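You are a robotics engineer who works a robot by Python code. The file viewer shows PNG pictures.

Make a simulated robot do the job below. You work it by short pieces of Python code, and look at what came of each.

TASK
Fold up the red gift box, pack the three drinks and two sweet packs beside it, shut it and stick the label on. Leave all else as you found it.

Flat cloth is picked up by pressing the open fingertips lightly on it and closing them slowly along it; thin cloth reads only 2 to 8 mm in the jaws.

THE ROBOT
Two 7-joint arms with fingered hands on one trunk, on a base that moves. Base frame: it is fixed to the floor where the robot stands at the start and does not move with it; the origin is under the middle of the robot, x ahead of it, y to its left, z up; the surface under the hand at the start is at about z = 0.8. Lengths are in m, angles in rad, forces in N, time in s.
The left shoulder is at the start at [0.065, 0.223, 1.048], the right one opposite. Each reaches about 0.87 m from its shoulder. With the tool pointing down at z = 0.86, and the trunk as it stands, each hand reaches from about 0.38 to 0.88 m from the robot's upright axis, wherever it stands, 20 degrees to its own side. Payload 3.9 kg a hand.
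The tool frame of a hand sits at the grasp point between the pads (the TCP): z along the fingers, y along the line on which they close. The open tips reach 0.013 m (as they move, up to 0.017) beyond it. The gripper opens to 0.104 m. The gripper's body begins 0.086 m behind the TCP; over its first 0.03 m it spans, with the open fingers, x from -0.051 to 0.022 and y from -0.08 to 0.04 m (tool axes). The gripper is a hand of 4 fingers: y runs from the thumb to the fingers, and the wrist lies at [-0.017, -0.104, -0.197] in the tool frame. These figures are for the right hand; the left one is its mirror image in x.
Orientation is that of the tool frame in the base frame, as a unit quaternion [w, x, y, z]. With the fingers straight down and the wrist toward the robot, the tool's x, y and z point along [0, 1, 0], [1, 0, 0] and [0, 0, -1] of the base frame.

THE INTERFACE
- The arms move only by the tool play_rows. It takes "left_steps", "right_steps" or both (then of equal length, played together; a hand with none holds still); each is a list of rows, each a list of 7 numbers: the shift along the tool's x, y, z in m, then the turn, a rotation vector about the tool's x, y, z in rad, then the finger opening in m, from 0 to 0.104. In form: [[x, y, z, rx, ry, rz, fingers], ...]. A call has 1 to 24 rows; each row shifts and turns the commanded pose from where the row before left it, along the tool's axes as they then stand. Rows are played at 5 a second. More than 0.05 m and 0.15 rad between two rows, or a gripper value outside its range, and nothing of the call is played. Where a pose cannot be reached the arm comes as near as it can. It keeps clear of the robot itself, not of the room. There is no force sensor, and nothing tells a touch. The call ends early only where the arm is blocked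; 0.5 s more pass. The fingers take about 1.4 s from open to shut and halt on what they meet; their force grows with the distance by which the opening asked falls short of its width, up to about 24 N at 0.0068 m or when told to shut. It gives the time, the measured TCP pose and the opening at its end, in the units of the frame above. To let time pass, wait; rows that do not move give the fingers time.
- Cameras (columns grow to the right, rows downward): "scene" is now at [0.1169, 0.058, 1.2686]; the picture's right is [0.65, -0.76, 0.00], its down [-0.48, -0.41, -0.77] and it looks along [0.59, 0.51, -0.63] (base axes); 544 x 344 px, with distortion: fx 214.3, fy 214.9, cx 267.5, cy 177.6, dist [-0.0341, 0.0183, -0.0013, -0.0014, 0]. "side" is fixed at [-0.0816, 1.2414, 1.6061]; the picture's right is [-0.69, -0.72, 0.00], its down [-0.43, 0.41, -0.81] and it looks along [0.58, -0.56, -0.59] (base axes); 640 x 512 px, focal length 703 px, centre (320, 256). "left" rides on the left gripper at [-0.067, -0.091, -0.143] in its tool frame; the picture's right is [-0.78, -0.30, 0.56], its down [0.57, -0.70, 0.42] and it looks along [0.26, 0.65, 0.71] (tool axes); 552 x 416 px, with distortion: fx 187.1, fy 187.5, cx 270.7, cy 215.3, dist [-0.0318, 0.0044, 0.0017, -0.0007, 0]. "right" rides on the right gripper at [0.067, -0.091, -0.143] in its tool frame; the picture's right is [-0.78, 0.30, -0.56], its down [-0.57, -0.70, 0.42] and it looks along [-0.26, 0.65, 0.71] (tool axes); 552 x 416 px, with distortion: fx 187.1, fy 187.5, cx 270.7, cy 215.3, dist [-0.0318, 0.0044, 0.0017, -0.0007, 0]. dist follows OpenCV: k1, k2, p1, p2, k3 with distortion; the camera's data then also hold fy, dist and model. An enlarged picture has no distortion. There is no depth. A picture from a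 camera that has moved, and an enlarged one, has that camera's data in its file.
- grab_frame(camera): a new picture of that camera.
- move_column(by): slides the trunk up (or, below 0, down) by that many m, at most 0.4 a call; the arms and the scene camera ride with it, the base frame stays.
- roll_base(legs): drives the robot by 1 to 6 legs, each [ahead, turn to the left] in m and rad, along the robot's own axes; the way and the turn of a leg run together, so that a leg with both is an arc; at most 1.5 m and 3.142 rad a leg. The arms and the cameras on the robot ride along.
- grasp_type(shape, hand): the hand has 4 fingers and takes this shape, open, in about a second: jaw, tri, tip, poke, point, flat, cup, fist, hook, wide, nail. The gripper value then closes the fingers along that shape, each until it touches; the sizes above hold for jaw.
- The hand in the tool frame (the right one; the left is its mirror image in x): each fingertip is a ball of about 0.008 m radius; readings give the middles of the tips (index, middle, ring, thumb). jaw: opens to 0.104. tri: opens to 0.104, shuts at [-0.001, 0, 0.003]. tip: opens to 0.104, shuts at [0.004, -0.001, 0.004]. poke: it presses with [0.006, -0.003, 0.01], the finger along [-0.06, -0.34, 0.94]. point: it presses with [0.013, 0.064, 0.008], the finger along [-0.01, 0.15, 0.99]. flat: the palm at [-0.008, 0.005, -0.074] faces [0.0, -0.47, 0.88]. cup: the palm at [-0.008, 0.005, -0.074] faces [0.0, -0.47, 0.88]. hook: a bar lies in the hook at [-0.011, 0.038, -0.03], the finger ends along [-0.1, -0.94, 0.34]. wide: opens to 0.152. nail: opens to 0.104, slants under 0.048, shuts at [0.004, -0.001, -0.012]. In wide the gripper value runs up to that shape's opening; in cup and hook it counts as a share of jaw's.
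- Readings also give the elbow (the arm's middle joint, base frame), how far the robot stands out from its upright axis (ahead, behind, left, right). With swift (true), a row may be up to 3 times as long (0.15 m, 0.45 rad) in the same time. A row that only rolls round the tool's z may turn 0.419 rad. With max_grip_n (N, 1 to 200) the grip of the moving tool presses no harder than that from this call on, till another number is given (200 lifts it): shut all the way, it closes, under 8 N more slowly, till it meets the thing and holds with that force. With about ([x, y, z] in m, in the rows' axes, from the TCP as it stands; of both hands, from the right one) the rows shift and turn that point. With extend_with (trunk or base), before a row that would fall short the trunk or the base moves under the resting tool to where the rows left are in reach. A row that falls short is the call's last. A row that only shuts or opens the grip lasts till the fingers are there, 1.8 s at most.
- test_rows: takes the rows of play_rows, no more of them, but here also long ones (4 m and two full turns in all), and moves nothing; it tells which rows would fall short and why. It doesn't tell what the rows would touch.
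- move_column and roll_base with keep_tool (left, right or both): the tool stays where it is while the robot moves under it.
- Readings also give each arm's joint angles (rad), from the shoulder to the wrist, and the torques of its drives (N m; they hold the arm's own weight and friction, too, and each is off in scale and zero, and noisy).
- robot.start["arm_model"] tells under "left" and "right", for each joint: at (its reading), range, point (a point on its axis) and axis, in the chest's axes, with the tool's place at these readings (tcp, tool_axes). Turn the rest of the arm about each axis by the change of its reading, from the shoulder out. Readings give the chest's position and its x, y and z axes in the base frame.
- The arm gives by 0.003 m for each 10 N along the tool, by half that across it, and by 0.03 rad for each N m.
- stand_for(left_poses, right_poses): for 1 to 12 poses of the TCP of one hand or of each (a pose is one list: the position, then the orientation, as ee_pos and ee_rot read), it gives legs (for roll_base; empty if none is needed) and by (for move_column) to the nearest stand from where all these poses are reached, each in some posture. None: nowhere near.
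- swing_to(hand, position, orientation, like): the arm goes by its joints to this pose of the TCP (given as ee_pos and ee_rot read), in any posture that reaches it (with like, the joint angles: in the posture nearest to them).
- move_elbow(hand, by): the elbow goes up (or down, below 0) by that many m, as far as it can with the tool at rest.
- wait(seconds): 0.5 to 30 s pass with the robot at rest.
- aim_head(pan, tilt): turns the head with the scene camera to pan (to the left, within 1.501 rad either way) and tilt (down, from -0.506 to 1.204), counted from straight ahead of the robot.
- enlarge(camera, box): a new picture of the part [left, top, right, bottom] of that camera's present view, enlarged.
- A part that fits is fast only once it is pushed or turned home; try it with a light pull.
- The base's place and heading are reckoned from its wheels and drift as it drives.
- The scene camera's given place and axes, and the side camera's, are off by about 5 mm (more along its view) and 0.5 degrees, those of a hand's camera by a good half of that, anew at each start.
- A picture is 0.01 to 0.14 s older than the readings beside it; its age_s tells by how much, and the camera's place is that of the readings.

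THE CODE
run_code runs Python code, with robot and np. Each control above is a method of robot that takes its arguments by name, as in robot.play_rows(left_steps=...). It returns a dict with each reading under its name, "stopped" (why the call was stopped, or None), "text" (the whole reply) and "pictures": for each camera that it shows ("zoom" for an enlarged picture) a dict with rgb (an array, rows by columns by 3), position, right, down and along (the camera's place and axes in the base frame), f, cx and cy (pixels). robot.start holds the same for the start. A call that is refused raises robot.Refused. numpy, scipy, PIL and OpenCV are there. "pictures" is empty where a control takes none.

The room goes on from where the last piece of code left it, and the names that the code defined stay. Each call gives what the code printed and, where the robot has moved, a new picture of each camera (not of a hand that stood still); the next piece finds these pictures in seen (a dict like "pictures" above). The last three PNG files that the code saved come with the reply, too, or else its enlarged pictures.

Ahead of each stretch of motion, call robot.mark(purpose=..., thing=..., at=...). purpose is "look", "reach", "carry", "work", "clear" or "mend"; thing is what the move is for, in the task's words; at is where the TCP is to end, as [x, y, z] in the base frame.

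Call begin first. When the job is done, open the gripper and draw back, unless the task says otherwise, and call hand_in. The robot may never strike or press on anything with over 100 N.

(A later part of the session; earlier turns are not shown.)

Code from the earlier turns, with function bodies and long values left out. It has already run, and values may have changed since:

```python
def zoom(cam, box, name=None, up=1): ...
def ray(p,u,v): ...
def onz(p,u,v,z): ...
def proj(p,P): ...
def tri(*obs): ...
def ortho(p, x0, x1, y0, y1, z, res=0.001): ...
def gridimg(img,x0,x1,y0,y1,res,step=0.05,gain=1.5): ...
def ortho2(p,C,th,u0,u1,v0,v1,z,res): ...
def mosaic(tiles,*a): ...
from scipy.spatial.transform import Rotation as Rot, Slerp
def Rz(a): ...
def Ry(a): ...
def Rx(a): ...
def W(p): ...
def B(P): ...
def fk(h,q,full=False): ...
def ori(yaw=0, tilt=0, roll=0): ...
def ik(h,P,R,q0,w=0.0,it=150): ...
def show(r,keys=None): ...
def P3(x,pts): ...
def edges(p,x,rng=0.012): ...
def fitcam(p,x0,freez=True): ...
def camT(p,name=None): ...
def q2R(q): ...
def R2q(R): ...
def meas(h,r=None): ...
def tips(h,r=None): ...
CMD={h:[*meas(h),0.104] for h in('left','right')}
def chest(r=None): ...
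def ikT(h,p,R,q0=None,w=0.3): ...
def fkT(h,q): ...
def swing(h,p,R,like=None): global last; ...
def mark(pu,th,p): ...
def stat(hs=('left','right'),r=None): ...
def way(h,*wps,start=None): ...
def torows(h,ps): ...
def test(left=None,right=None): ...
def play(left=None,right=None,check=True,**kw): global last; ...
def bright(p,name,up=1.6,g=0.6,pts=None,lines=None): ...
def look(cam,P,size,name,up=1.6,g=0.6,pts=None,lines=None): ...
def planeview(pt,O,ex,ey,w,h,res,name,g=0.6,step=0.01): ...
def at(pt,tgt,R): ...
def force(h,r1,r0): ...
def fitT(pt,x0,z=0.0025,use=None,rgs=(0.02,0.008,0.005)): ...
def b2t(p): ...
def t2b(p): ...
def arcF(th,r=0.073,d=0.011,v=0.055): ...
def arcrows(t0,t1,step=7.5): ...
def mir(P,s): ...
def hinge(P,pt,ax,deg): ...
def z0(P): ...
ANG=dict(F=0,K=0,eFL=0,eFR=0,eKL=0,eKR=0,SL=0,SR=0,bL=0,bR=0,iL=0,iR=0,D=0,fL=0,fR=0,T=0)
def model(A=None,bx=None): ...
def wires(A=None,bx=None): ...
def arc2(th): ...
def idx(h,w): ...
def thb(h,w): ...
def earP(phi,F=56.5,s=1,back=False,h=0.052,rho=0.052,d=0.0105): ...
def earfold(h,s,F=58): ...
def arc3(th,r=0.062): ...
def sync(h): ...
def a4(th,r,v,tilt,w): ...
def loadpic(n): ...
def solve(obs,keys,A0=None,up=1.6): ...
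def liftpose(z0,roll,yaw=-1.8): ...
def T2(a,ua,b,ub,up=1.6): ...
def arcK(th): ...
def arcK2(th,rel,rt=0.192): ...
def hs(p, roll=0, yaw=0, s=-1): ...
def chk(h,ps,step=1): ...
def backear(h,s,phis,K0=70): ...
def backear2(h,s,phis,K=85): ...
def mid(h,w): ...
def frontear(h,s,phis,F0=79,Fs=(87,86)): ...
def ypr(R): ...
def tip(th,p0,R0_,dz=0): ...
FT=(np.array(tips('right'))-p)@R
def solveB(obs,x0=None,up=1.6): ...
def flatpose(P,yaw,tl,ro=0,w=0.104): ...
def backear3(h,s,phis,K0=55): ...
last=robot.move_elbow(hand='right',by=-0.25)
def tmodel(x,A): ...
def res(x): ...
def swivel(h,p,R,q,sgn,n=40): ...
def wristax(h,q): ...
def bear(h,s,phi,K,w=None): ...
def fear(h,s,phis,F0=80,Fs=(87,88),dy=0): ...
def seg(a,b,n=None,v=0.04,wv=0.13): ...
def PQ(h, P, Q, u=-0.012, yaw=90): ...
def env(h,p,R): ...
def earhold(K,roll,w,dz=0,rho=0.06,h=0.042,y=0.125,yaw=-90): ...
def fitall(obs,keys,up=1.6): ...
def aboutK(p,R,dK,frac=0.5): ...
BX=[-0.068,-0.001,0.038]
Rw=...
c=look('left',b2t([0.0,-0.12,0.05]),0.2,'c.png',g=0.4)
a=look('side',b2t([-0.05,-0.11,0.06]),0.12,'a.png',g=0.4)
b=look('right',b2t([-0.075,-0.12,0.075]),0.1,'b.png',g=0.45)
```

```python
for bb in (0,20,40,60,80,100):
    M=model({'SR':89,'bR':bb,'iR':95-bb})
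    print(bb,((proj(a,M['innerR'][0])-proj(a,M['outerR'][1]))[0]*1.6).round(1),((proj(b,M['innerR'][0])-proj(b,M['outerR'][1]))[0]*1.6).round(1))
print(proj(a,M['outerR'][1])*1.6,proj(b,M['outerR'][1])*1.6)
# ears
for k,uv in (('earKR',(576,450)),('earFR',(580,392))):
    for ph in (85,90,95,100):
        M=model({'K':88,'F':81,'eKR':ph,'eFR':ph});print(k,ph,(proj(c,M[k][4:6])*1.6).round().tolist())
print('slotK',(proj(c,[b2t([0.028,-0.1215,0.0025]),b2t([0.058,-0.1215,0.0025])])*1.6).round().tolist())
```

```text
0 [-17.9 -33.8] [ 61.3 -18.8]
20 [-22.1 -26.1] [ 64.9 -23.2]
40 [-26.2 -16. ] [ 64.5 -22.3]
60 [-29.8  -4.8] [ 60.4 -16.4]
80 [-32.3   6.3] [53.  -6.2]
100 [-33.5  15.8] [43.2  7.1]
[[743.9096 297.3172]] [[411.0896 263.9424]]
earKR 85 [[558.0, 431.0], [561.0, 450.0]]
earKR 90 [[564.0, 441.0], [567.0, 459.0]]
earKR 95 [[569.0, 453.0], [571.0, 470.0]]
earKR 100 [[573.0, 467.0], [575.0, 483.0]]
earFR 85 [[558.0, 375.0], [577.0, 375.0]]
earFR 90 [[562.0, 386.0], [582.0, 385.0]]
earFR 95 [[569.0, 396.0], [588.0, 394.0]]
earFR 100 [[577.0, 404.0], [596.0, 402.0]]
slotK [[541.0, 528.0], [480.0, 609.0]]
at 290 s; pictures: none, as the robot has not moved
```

```python
BX=[-0.069,0.002,0.038];by=np.degrees(BX[2])
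Rw=way('right',PQ('right',(0.09,0.1),(0.14,0.064))+(1,),PQ('right',(0.107,0.098),(0.14,0.069))+(1,),PQ('right',(0.108,0.09),(0.139,0.063))+(1,),PQ('right',(0.108,0.082),(0.139,0.056))+(1,))
mark('work','red gift box: press the top of the right wall down',Rw[-1][0])
r0=last
play(None,Rw);stat();print(np.round([t2b(t) for t in tips('right')],4),force('right',last,r0))
a=look('side',b2t([-0.05,-0.11,0.06]),0.12,'a.png',g=0.4);b=look('right',b2t([-0.075,-0.12,0.075]),0.1,'b.png',g=0.45)
```

```text
left p [-0.0565  0.1141  0.032 ] dp mm [1.  2.3 1.2] dR [-0.001 -0.003 -0.007] w 0.0004 jaw q [ 0.23  0.81 -0.54  2.01  1.2  -1.14 -0.94] tq [10.94, 4.09, 5.63, 5.57, 0.07, 0.29, 0.12]
   tips [[-0.0627, 0.1083, 0.0283], [-0.0451, 0.1113, 0.0313], [-0.0281, 0.1133, 0.0388], [-0.0564, 0.1231, 0.0299]]
right p [-0.076  -0.1225  0.0749] dp mm [0.3 1.3 3.6] dR [ 0.011 -0.006 -0.002] w 0.0386 jaw q [ 0.18  0.67 -0.27  1.7   2.01 -1.29 -1.41] tq [6.49, 5.91, 2.96, 4.11, -1.15, -0.29, -0.1]
   tips [[-0.0862, -0.0984, 0.0894], [-0.0662, -0.0972, 0.0912], [-0.0452, -0.1013, 0.0907], [-0.0755, -0.14, 0.0569]]
[[-0.021  -0.0997  0.0894]
 [-0.001  -0.0993  0.0912]
 [ 0.0198 -0.1042  0.0907]
 [-0.0119 -0.1416  0.0569]] [ 1.7 -0.8 10.2]
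at 292 s; pictures: scene, right, side, a.png, b.png
```

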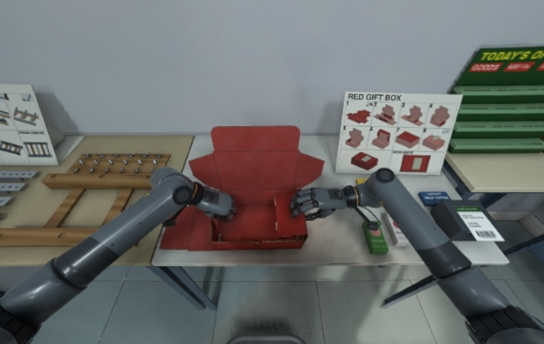

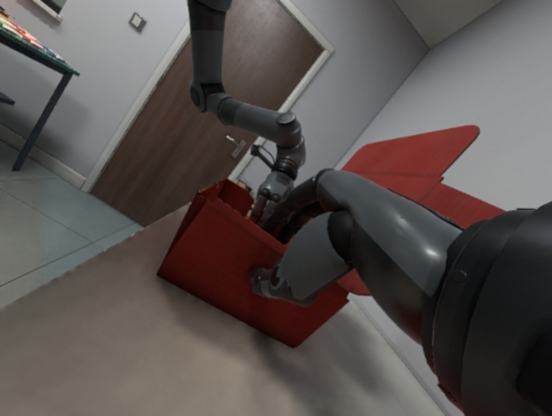

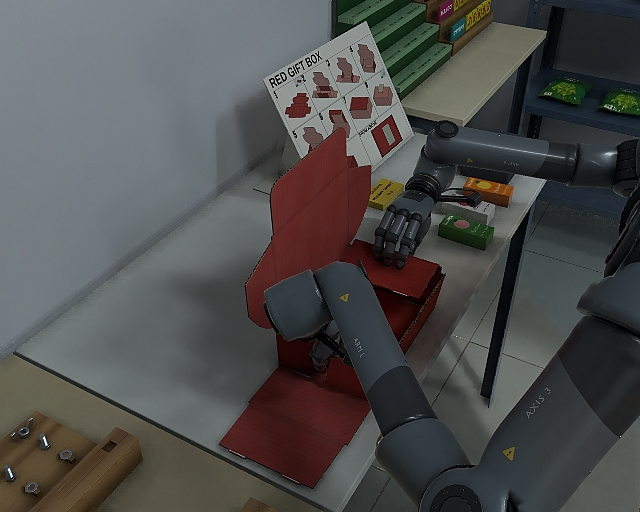

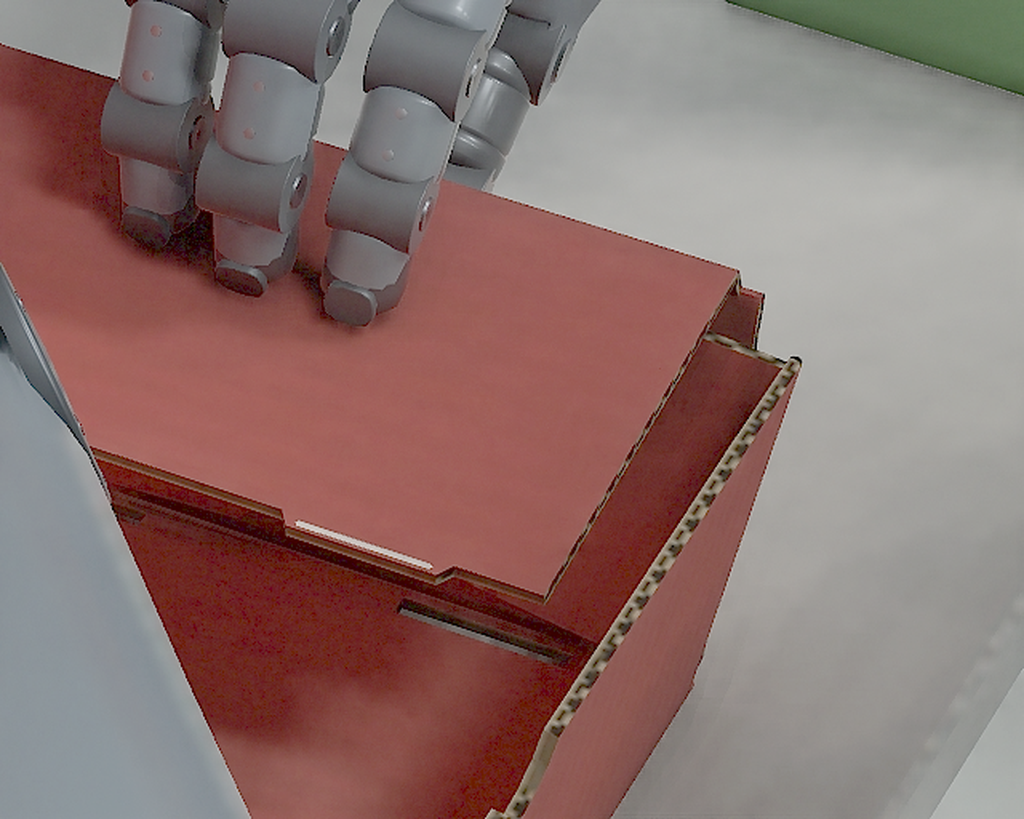

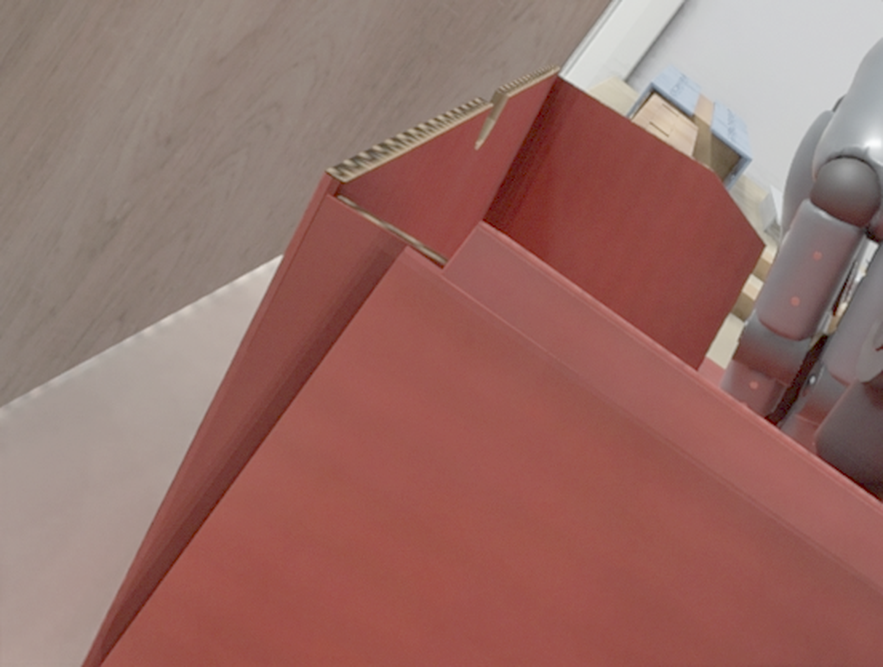

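```python
FTL=FT*[-1,1,1]
PC=np.array([-0.004,0.045,-0.0526])
def palmpose(z,roll=0,u=0.0,y=0.125,tl=27,h='left'):
    s=1 if h=='left' else -1
    R=ori(by-s*90,tl,roll);return (at(PC*[s,1,1],b2t([u,s*y,z]),R),R,0.104)
pl,Rl,_=CMD['left']
up=palmpose(0.165,0,-0.005,0.12,14)
L=way('left',(pl+[0.004,0,0.006],None,0.02,1),(None,None,0.035,1),(pl+[0.004,0.003,0.045],ori(by-90,3,6),0.05,1),(pl+[0.0,0.012,0.09],ori(by-90,7,3),0.06,2),(up[0],up[1],0.08,2))
chk('left',L);print(np.round([t2b(L[-1][0]+L[-1][1]@t) for t in FTL],3))
g=palmpose(0.088,-3);chk('left',[g]);print(np.round([t2b(g[0]+g[1]@t) for t in FTL],3))
```

```text
[-0.054  0.112  0.037] 0.02 [ 0.26  0.83 -0.56  2.    1.21 -1.13 -0.92] 0.0 elb [-0.37  0.4   0.24] wr [-0.072  0.216  0.233] ring [-0.021  0.094  0.043] th [-0.053  0.131  0.034]
[-0.054  0.112  0.037] 0.035 [ 0.28  0.85 -0.58  2.    1.23 -1.11 -0.91] 0.0 elb [-0.37  0.4   0.24] wr [-0.072  0.216  0.233] ring [-0.021  0.086  0.043] th [-0.053  0.138  0.034]
[-0.054  0.115  0.076] 0.05 [ 0.32  0.9  -0.52  2.03  1.38 -1.16 -0.85] 0.0 elb [-0.36  0.41  0.26] wr [-0.062  0.229  0.267] ring [-0.019  0.083  0.081] th [-0.055  0.149  0.072]
[-0.056  0.119  0.098] 0.055 [ 0.33  0.94 -0.48  2.04  1.48 -1.17 -0.84] 0.0 elb [-0.36  0.42  0.27] wr [-0.059  0.24   0.286] ring [-0.021  0.085  0.104] th [-0.057  0.155  0.093]
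[-0.058  0.124  0.121] 0.06 [ 0.34  0.98 -0.44  2.05  1.58 -1.19 -0.84] 0.0 elb [-0.36  0.43  0.28] wr [-0.056  0.252  0.304] ring [-0.023  0.088  0.127] th [-0.059  0.162  0.114]
[-0.067  0.138  0.112] 0.07 [ 0.28  1.   -0.39  2.03  1.68 -1.18 -0.94] 0.0 elb [-0.38  0.44  0.28] wr [-0.06   0.277  0.287] ring [-0.032  0.097  0.121] th [-0.068  0.181  0.101]
[-0.076  0.153  0.103] 0.08 [ 0.21  1.   -0.33  1.99  1.77 -1.19 -1.03] 0.0 elb [-0.39  0.44  0.28] wr [-0.065  0.302  0.269] ring [-0.041  0.108  0.115] th [-0.078  0.2    0.089]
[[-0.017  0.064  0.149]
 [ 0.01   0.052  0.147]
 [ 0.039  0.063  0.15 ]
 [-0.042  0.108  0.162]]
[-0.073  0.143  0.021] 0.104 [ 0.18  0.74 -0.3   1.64  1.85 -1.29 -1.36] 0.0 elb [-0.39  0.39  0.22] wr [-0.053  0.326  0.147] ring [-0.038  0.09   0.046] th [-0.075  0.196 -0.009]
[[-0.013  0.067  0.086]
 [ 0.013  0.055  0.085]
 [ 0.042  0.065  0.084]
 [-0.037  0.113  0.09 ]]
at 292 s; pictures: none, as the robot has not moved
```

```python
L=L[:5]
mark('reach','red gift box: both left ears, to hold the front and back walls upright',g[0])
play(L,None)
last=robot.grasp_type(shape='flat',hand='left');CMD['left'][2]=0.104
a=look('side',b2t([0.0,0.03,0.1]),0.62,'a.png',lines=wires({'SR':86,'bR':38,'iR':75,'K':80}))
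L=way('left',palmpose(0.115,-3,0,0.119)+(3,),palmpose(0.1,-3,0,0.119)+(1,),palmpose(0.09,-3,0,0.119)+(1,))
play(L,None);stat();print(np.round([t2b(t) for t in tips('left')],4))
b=look('side',b2t([0.0,0.03,0.1]),0.62,'b.png',lines=wires({'SR':86,'bR':38,'iR':75,'K':87,'F':87}));c=look('scene',b2t([0,0.11,0.08]),0.3,'c.png')
```

```text
left p [-0.0744  0.1365  0.023 ] dp mm [-1.5 -0.6  0.4] dR [-0.006 -0.003 -0.002] w 0.096 flat q [ 0.16  0.7  -0.26  1.66  1.81 -1.32 -1.34] tq [10.49, 5.75, 4.45, 5.7, 0.2, 0.06, -0.08]
   tips [[-0.0871, 0.0626, 0.0884], [-0.0596, 0.0515, 0.0876], [-0.0313, 0.062, 0.0856], [-0.1122, 0.1067, 0.091]]
right p [-0.0755 -0.1226  0.0739] dp mm [0.7 1.2 2.6] dR [ 0.009 -0.005 -0.004] w 0.0396 jaw q [ 0.18  0.67 -0.28  1.7   2.01 -1.29 -1.41] tq [7.85, 6.45, 4.09, 4.4, -0.78, -0.07, -0.13]
   tips [[-0.0854, -0.1001, 0.0884], [-0.0655, -0.0985, 0.0897], [-0.0439, -0.1027, 0.0904], [-0.0764, -0.1404, 0.0564]]
[[-0.0158  0.0613  0.0884]
 [ 0.0113  0.0492  0.0876]
 [ 0.0399  0.0585  0.0856]
 [-0.0392  0.1063  0.091 ]]
at 296 s; pictures: scene, left, side, a.png, b.png, c.png
```

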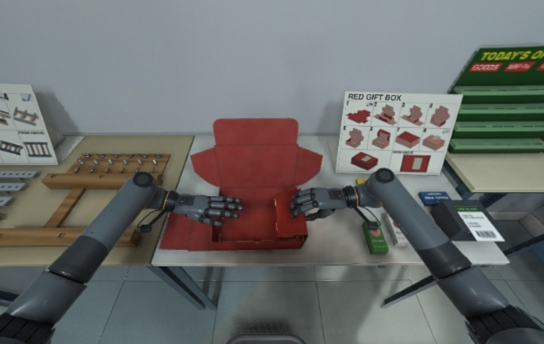

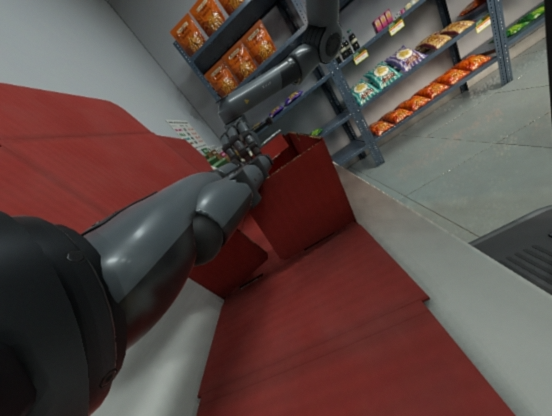

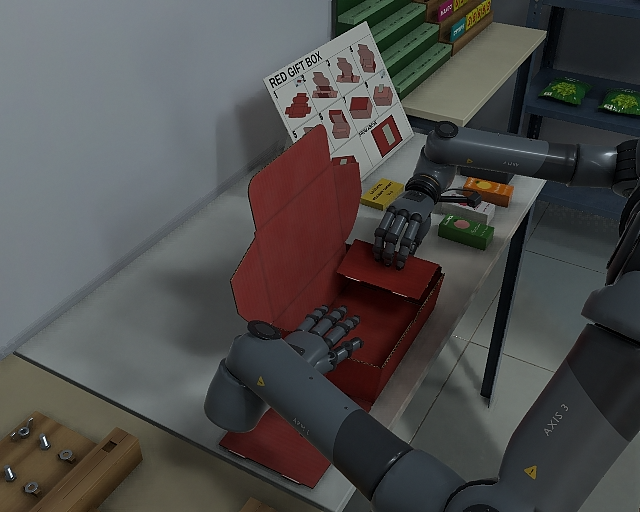

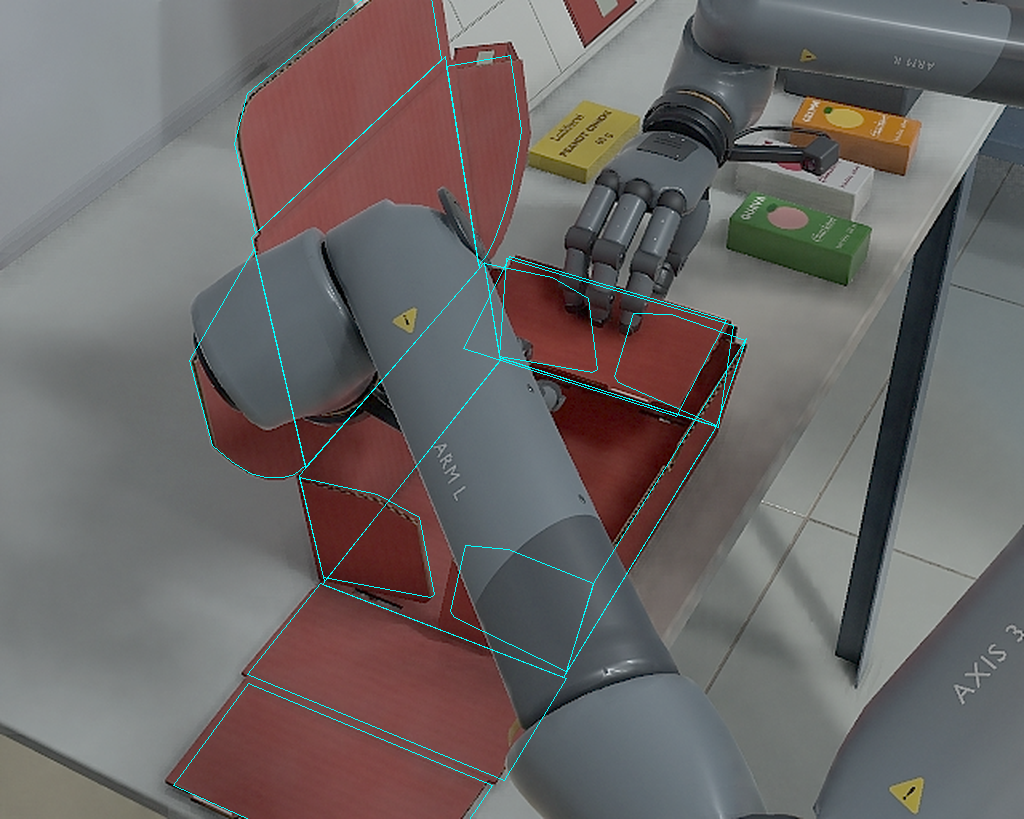

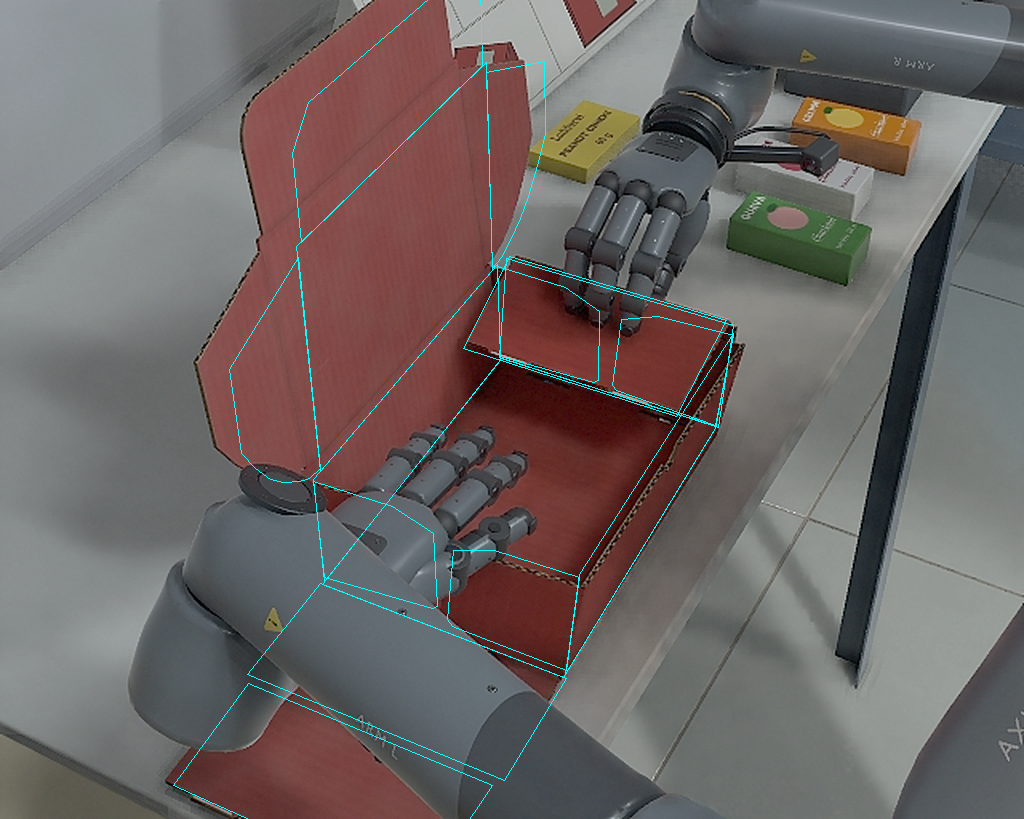

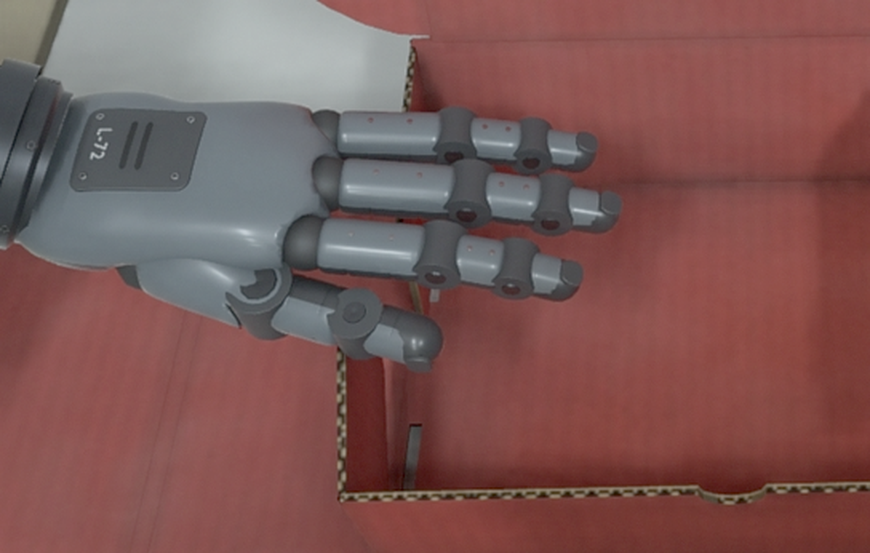

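```python
L=way('left',palmpose(0.085,-2,-0.003,0.12)+(1,),palmpose(0.081,-2,-0.003,0.12)+(1,))
mark('work','red gift box: hold the front and back walls upright',L[-1][0])
play(L,None);stat();print(np.round([t2b(t) for t in tips('left')],4))
BX=[-0.0675,0.003,0.03];by=np.degrees(BX[2])
b=look('side',b2t([0.0,0.03,0.1]),0.62,'b.png',lines=wires({'SR':86,'bR':38,'iR':75,'K':87,'F':87}));c=look('right',b2t([-0.075,-0.12,0.06]),0.12,'c.png',g=0.45)
```

```text
left p [-0.0758  0.1378  0.0151] dp mm [-0.8 -0.2  1.5] dR [-0.005  0.007 -0.004] w 0.096 flat q [ 0.15  0.7  -0.26  1.66  1.8  -1.31 -1.36] tq [8.81, 5.37, 4.45, 5.24, 0.18, -0.11, -0.14]
   tips [[-0.0885, 0.0638, 0.0803], [-0.0609, 0.0529, 0.0796], [-0.0332, 0.0622, 0.0799], [-0.1141, 0.109, 0.084]]
right p [-0.0764 -0.1227  0.0725] dp mm [-0.1  1.1  1.2] dR [ 0.009 -0.007 -0.005] w 0.0392 jaw q [ 0.18  0.67 -0.28  1.7   2.01 -1.29 -1.41] tq [9.07, 6.5, 4.62, 4.31, -0.46, 0.1, -0.06]
   tips [[-0.0863, -0.1001, 0.0869], [-0.0664, -0.0986, 0.0884], [-0.0458, -0.1019, 0.0894], [-0.075, -0.1402, 0.0547]]
[[-0.0171  0.0625  0.0803]
 [ 0.0101  0.0505  0.0796]
 [ 0.0381  0.0588  0.0799]
 [-0.041   0.1086  0.084 ]]
at 297 s; pictures: scene, left, side, b.png, c.png
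```

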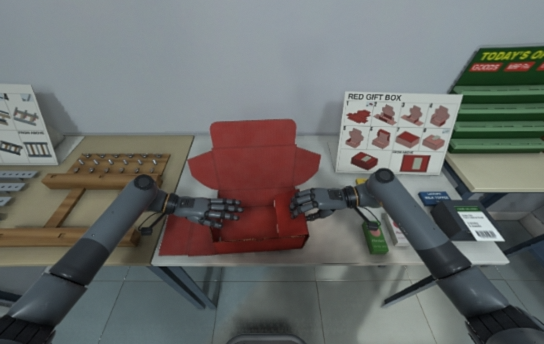

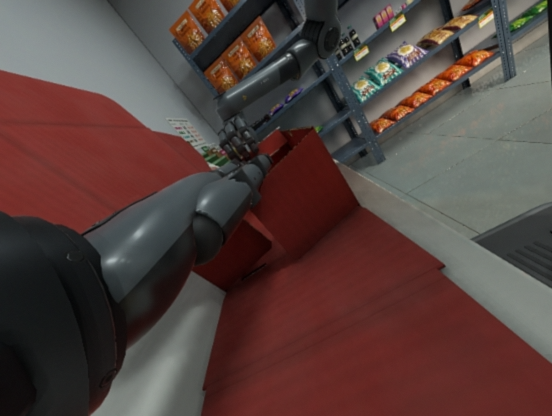

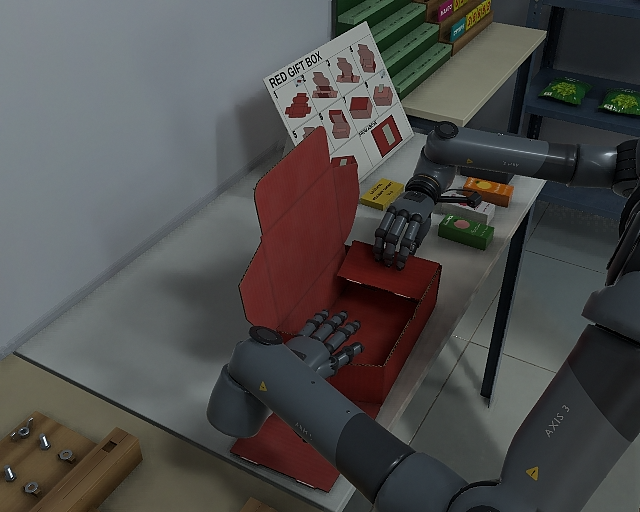

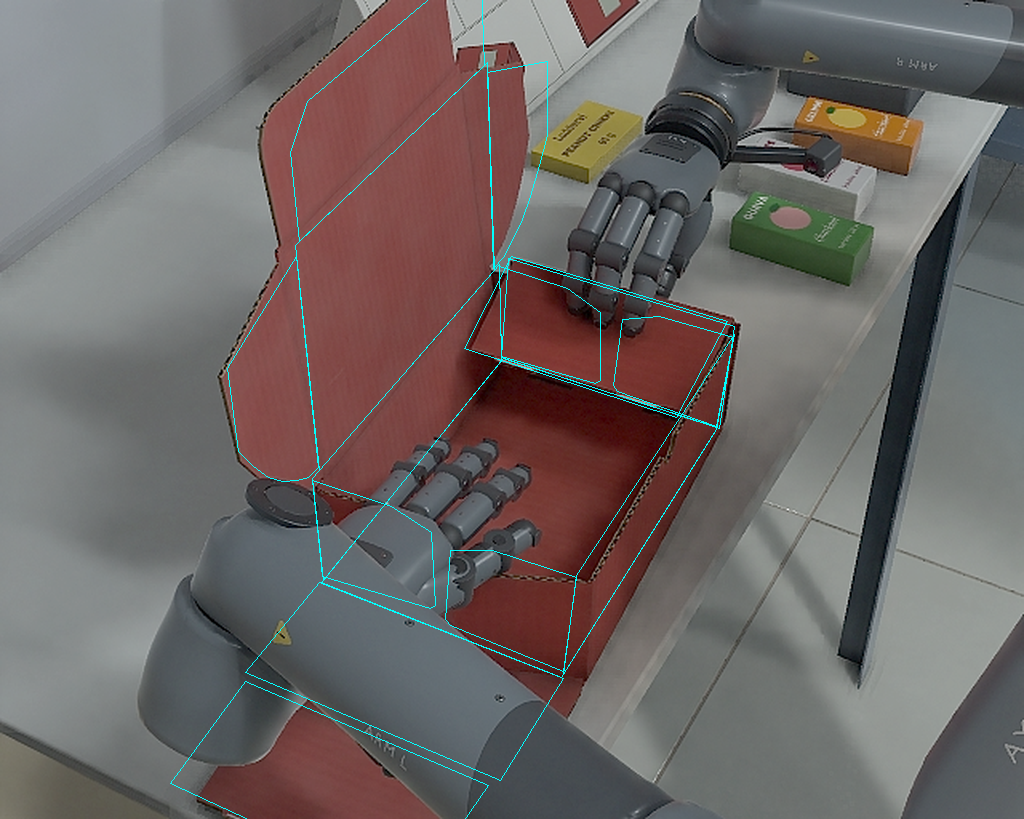

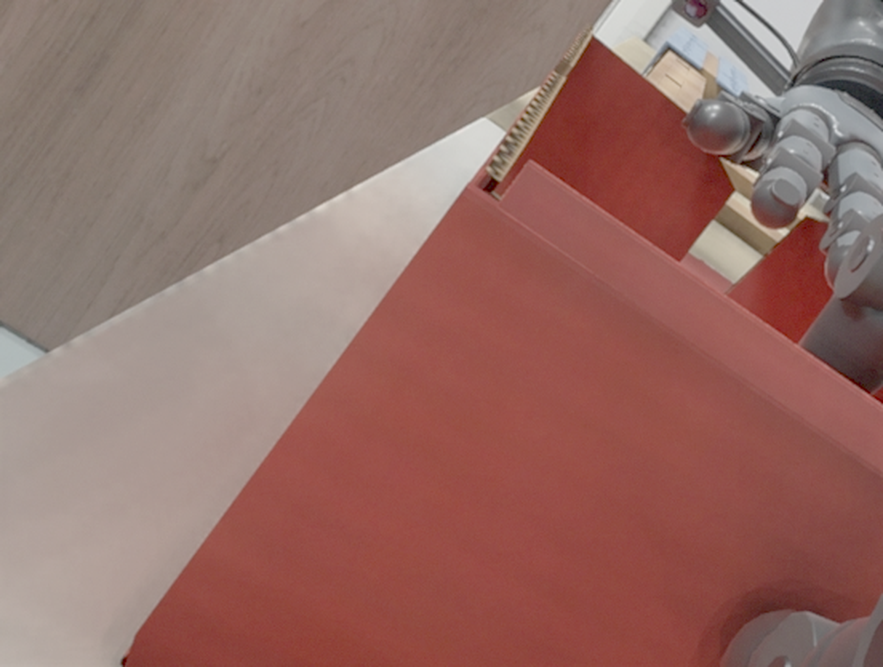

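```python
ANG.update(SR=86,bR=38,iR=75,K=83,F=89)
BX,A=fitall([(b,'innerL',2,(197,800)),(b,(-0.0828,-0.1275,0.001),0,(725,423)),(b,(-0.0828,0.1275,0.001),0,(587,679)),(b,'front',1,(591,582)),(b,'back',1,(316,484)),(b,'lid',1,(277,250)),(b,'lid',2,(455,62)),(b,'flapL',7,(220,373)),(b,'outerR',1,(740,326))],['K','F','SR']);ANG.update(A);by=np.degrees(BX[2])
print(np.round([t2b(t) for t in tips('left')],4));print(np.round([t2b(t) for t in tips('right')],4))
```

```text
[-0.0749  0.0025  0.0717] {'K': 81.8, 'F': 90.1, 'SR': 86.9} [ 0.7  0.9 -1.1  3.5 -1.   3.   2.1 -6.4  0.8  1.8 -0.4 -1.8  2.5 -0.5 -2.2  0.5 -1.3 -0.8]
[[-0.0091  0.0621  0.0803]
 [ 0.0176  0.0492  0.0796]
 [ 0.0459  0.0565  0.0799]
 [-0.0315  0.109   0.084 ]]
[[-0.0187 -0.1016  0.0869]
 [ 0.0013 -0.1015  0.0884]
 [ 0.0215 -0.1063  0.0894]
 [-0.0103 -0.1424  0.0547]]
at 297 s; pictures: none, as the robot has not moved
```

```python
pl,Rl,_=CMD['left'];c0=pl+Rl@PC;Q=Rot.from_rotvec(np.array([0,1,0])*np.radians(4.5)).as_matrix()
L=[(c0+Q@(pl-c0)+[0,0,-0.002],Q@Rl,0.104)]
print(np.round([t2b(L[0][0]+L[0][1]@t) for t in FTL],4))
play(L,None);stat()
b=look('side',b2t([0.0,0.03,0.1]),0.62,'b.png',lines=wires({'K':87}))
```

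```text
[[-0.008   0.0619  0.0775]
 [ 0.0177  0.0484  0.075 ]
 [ 0.047   0.0585  0.0721]
 [-0.0302  0.1085  0.0828]]
left p [-0.0804  0.1368  0.0153] dp mm [-0.1 -1.2  3.6] dR [-0.007 -0.01   0.   ] w 0.096 flat q [ 0.16  0.7  -0.28  1.64  1.82 -1.34 -1.32] tq [7.79, 6.55, 3.79, 4.21, -0.4, -0.02, 0.06]
   tips [[-0.0887, 0.0629, 0.0813], [-0.0612, 0.0521, 0.079], [-0.0329, 0.0614, 0.0799], [-0.113, 0.1077, 0.0858]]
right p [-0.0763 -0.1222  0.0726] dp mm [-0.1  1.5  1.3] dR [ 0.007 -0.007 -0.004] w 0.0387 jaw q [ 0.18  0.67 -0.28  1.7   2.01 -1.29 -1.41] tq [9.57, 6.08, 4.66, 5.02, 0.0, -0.01, -0.11]
   tips [[-0.086, -0.1006, 0.0873], [-0.0655, -0.0992, 0.0876], [-0.0459, -0.1022, 0.0891], [-0.075, -0.1398, 0.0549]]
at 298 s; pictures: scene, left, side, b.png
```

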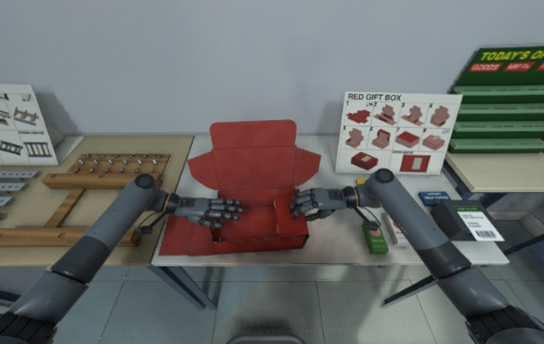

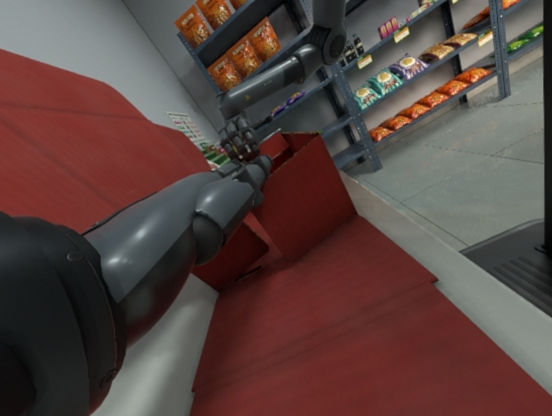

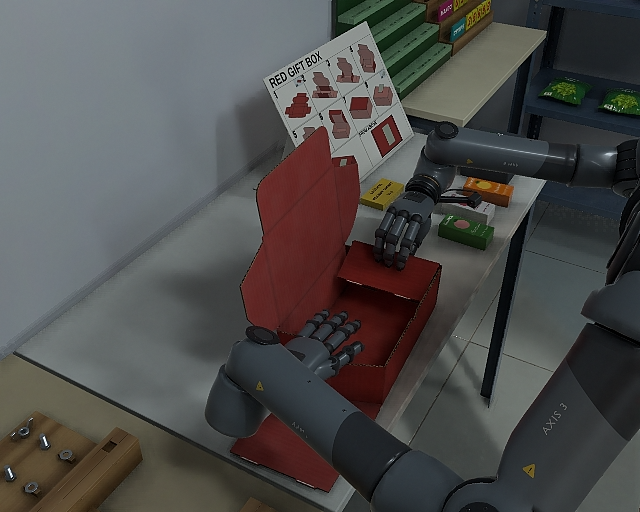

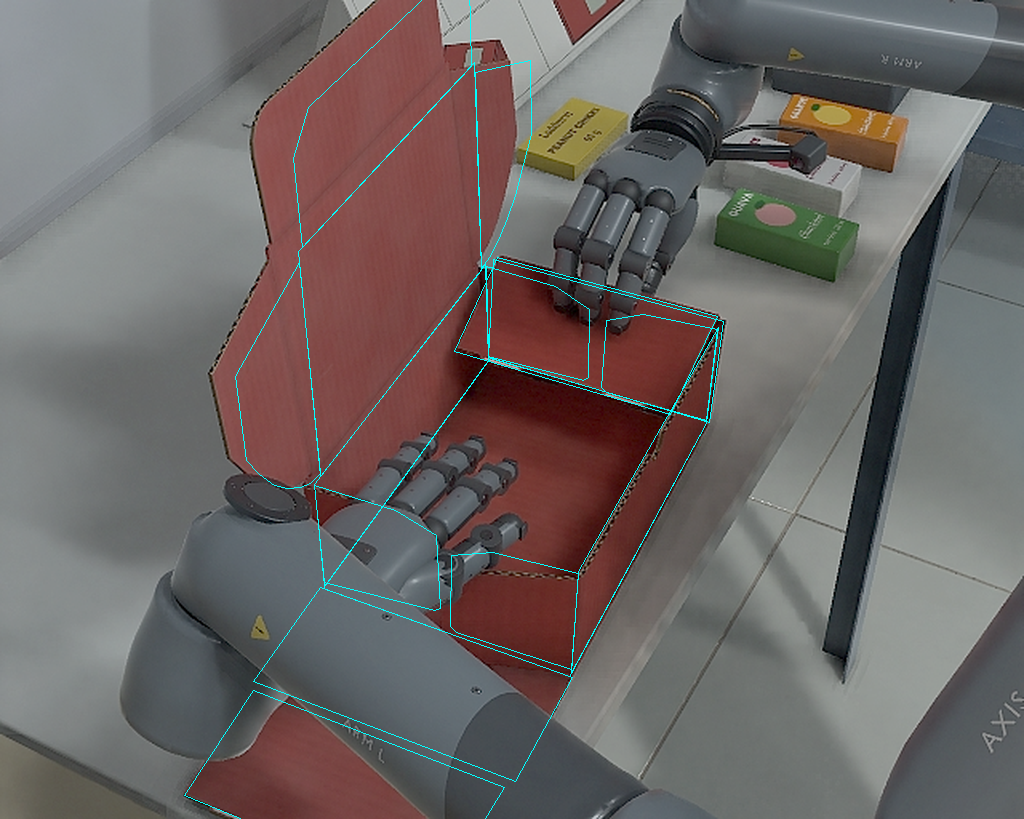

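```python
pl,Rl,_=CMD['left'];c0=pl+Rl@PC;Q=Rot.from_rotvec(np.array([0,1,0])*np.radians(4.5)).as_matrix()
L=[(c0+Q@(pl-c0)+[0,0,-0.004],Q@Rl,0.104)]
play(L,None);stat()
b=look('side',b2t([0.0,0.03,0.1]),0.62,'b.png',lines=wires({'K':87}));c=look('scene',b2t([0,0.11,0.08]),0.3,'c.png')
```

```text
left p [-0.0851  0.1369  0.0134] dp mm [ 0.4 -1.2  5.2] dR [-0.01  -0.021 -0.006] w 0.096 flat q [ 0.18  0.69 -0.29  1.61  1.83 -1.37 -1.27] tq [7.47, 6.18, 2.93, 2.29, -1.09, 0.25, 0.15]
   tips [[-0.0896, 0.0632, 0.08], [-0.0623, 0.0522, 0.0759], [-0.035, 0.0623, 0.0701], [-0.1121, 0.1089, 0.0863]]
right p [-0.0769 -0.1228  0.0709] dp mm [-0.7  1.  -0.4] dR [ 0.003 -0.004 -0.004] w 0.0358 jaw q [ 0.18  0.67 -0.28  1.7   2.   -1.28 -1.41] tq [10.53, 5.79, 5.19, 5.82, 0.58, -0.05, 0.01]
   tips [[-0.0872, -0.1026, 0.0839], [-0.0668, -0.1017, 0.0848], [-0.0458, -0.1034, 0.0867], [-0.0763, -0.1393, 0.0531]]
at 299 s; pictures: scene, left, side, b.png, c.png
```

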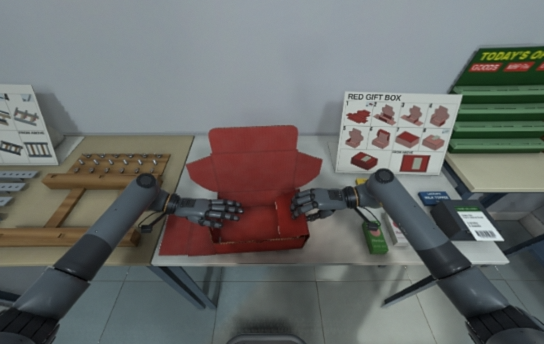

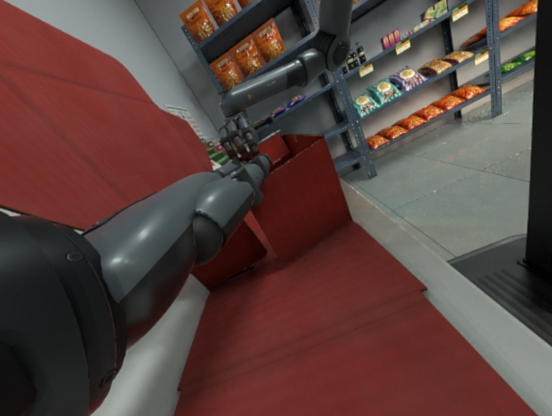

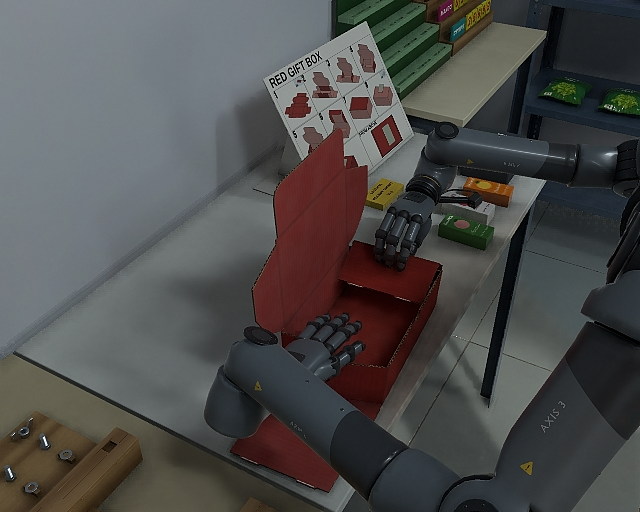

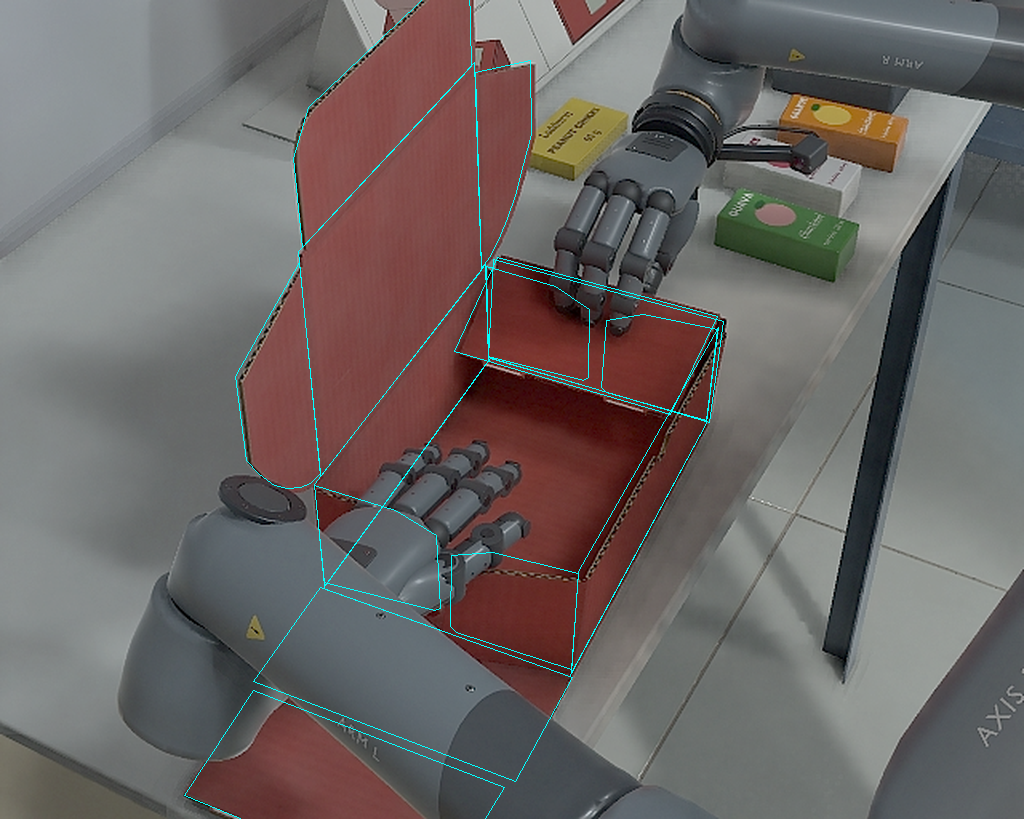

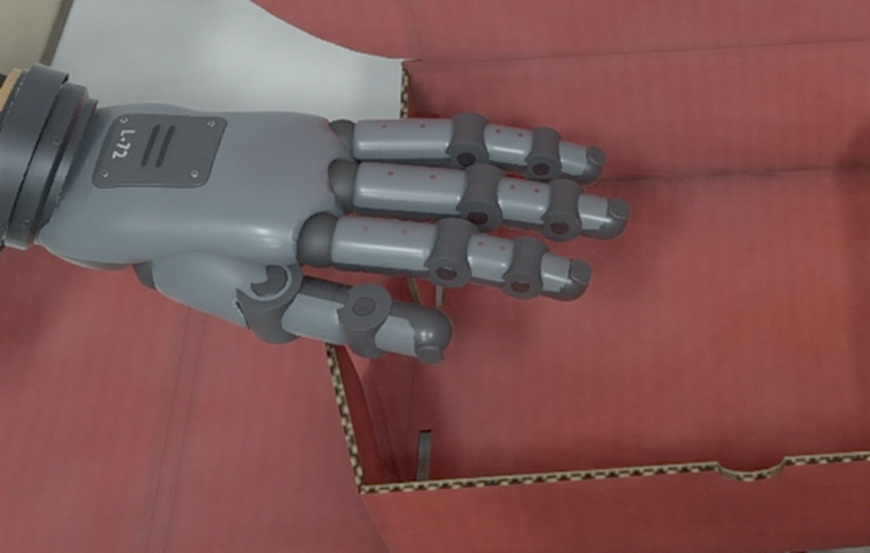

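```python
ANG.update(K=87,F=88)
RO2=[((0.092,0.075),(0.139,0.054)),((0.085,0.062),(0.139,0.05)),((0.089,0.051),(0.139,0.045))]
Rw=way('right',*[PQ('right',*x)+(1,) for x in RO2])
mark('work','red gift box: roll the right wall over the ears',Rw[-1][0])
r0=last
play(None,Rw);stat();print(np.round([t2b(t) for t in tips('right')],4),force('right',last,r0))
a=look('side',b2t([-0.0,-0.1,0.05]),0.25,'a.png',g=0.45);b=look('right',b2t([-0.075,-0.12,0.075]),0.1,'b.png',g=0.45)
```

```text
left p [-0.085   0.1367  0.0139] dp mm [ 0.6 -1.3  5.7] dR [-0.009 -0.027 -0.005] w 0.096 flat q [ 0.18  0.69 -0.29  1.61  1.83 -1.36 -1.28] tq [7.03, 6.7, 2.75, 1.89, -1.17, 0.17, 0.37]
   tips [[-0.0897, 0.0629, 0.0804], [-0.0624, 0.052, 0.0764], [-0.0356, 0.0629, 0.0703], [-0.1153, 0.1081, 0.0866]]
right p [-0.0782 -0.113   0.0512] dp mm [ 0.5 -0.6  0.2] dR [ 0.    -0.004 -0.003] w 0.0318 jaw q [ 0.36  0.8  -0.6   1.95  1.46 -1.21 -0.92] tq [11.71, 4.18, 6.4, 4.63, -0.26, 0.42, 0.02]
   tips [[-0.0885, -0.0901, 0.0498], [-0.0689, -0.0886, 0.0499], [-0.0489, -0.0892, 0.0543], [-0.0766, -0.1367, 0.0452]]
[[-0.0202 -0.0914  0.0498]
 [-0.0005 -0.0913  0.0499]
 [ 0.0194 -0.0934  0.0543]
 [-0.0116 -0.1388  0.0452]] [-4.5 -1.3  2.2]
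at 301 s; pictures: scene, right, side, a.png, b.png
```

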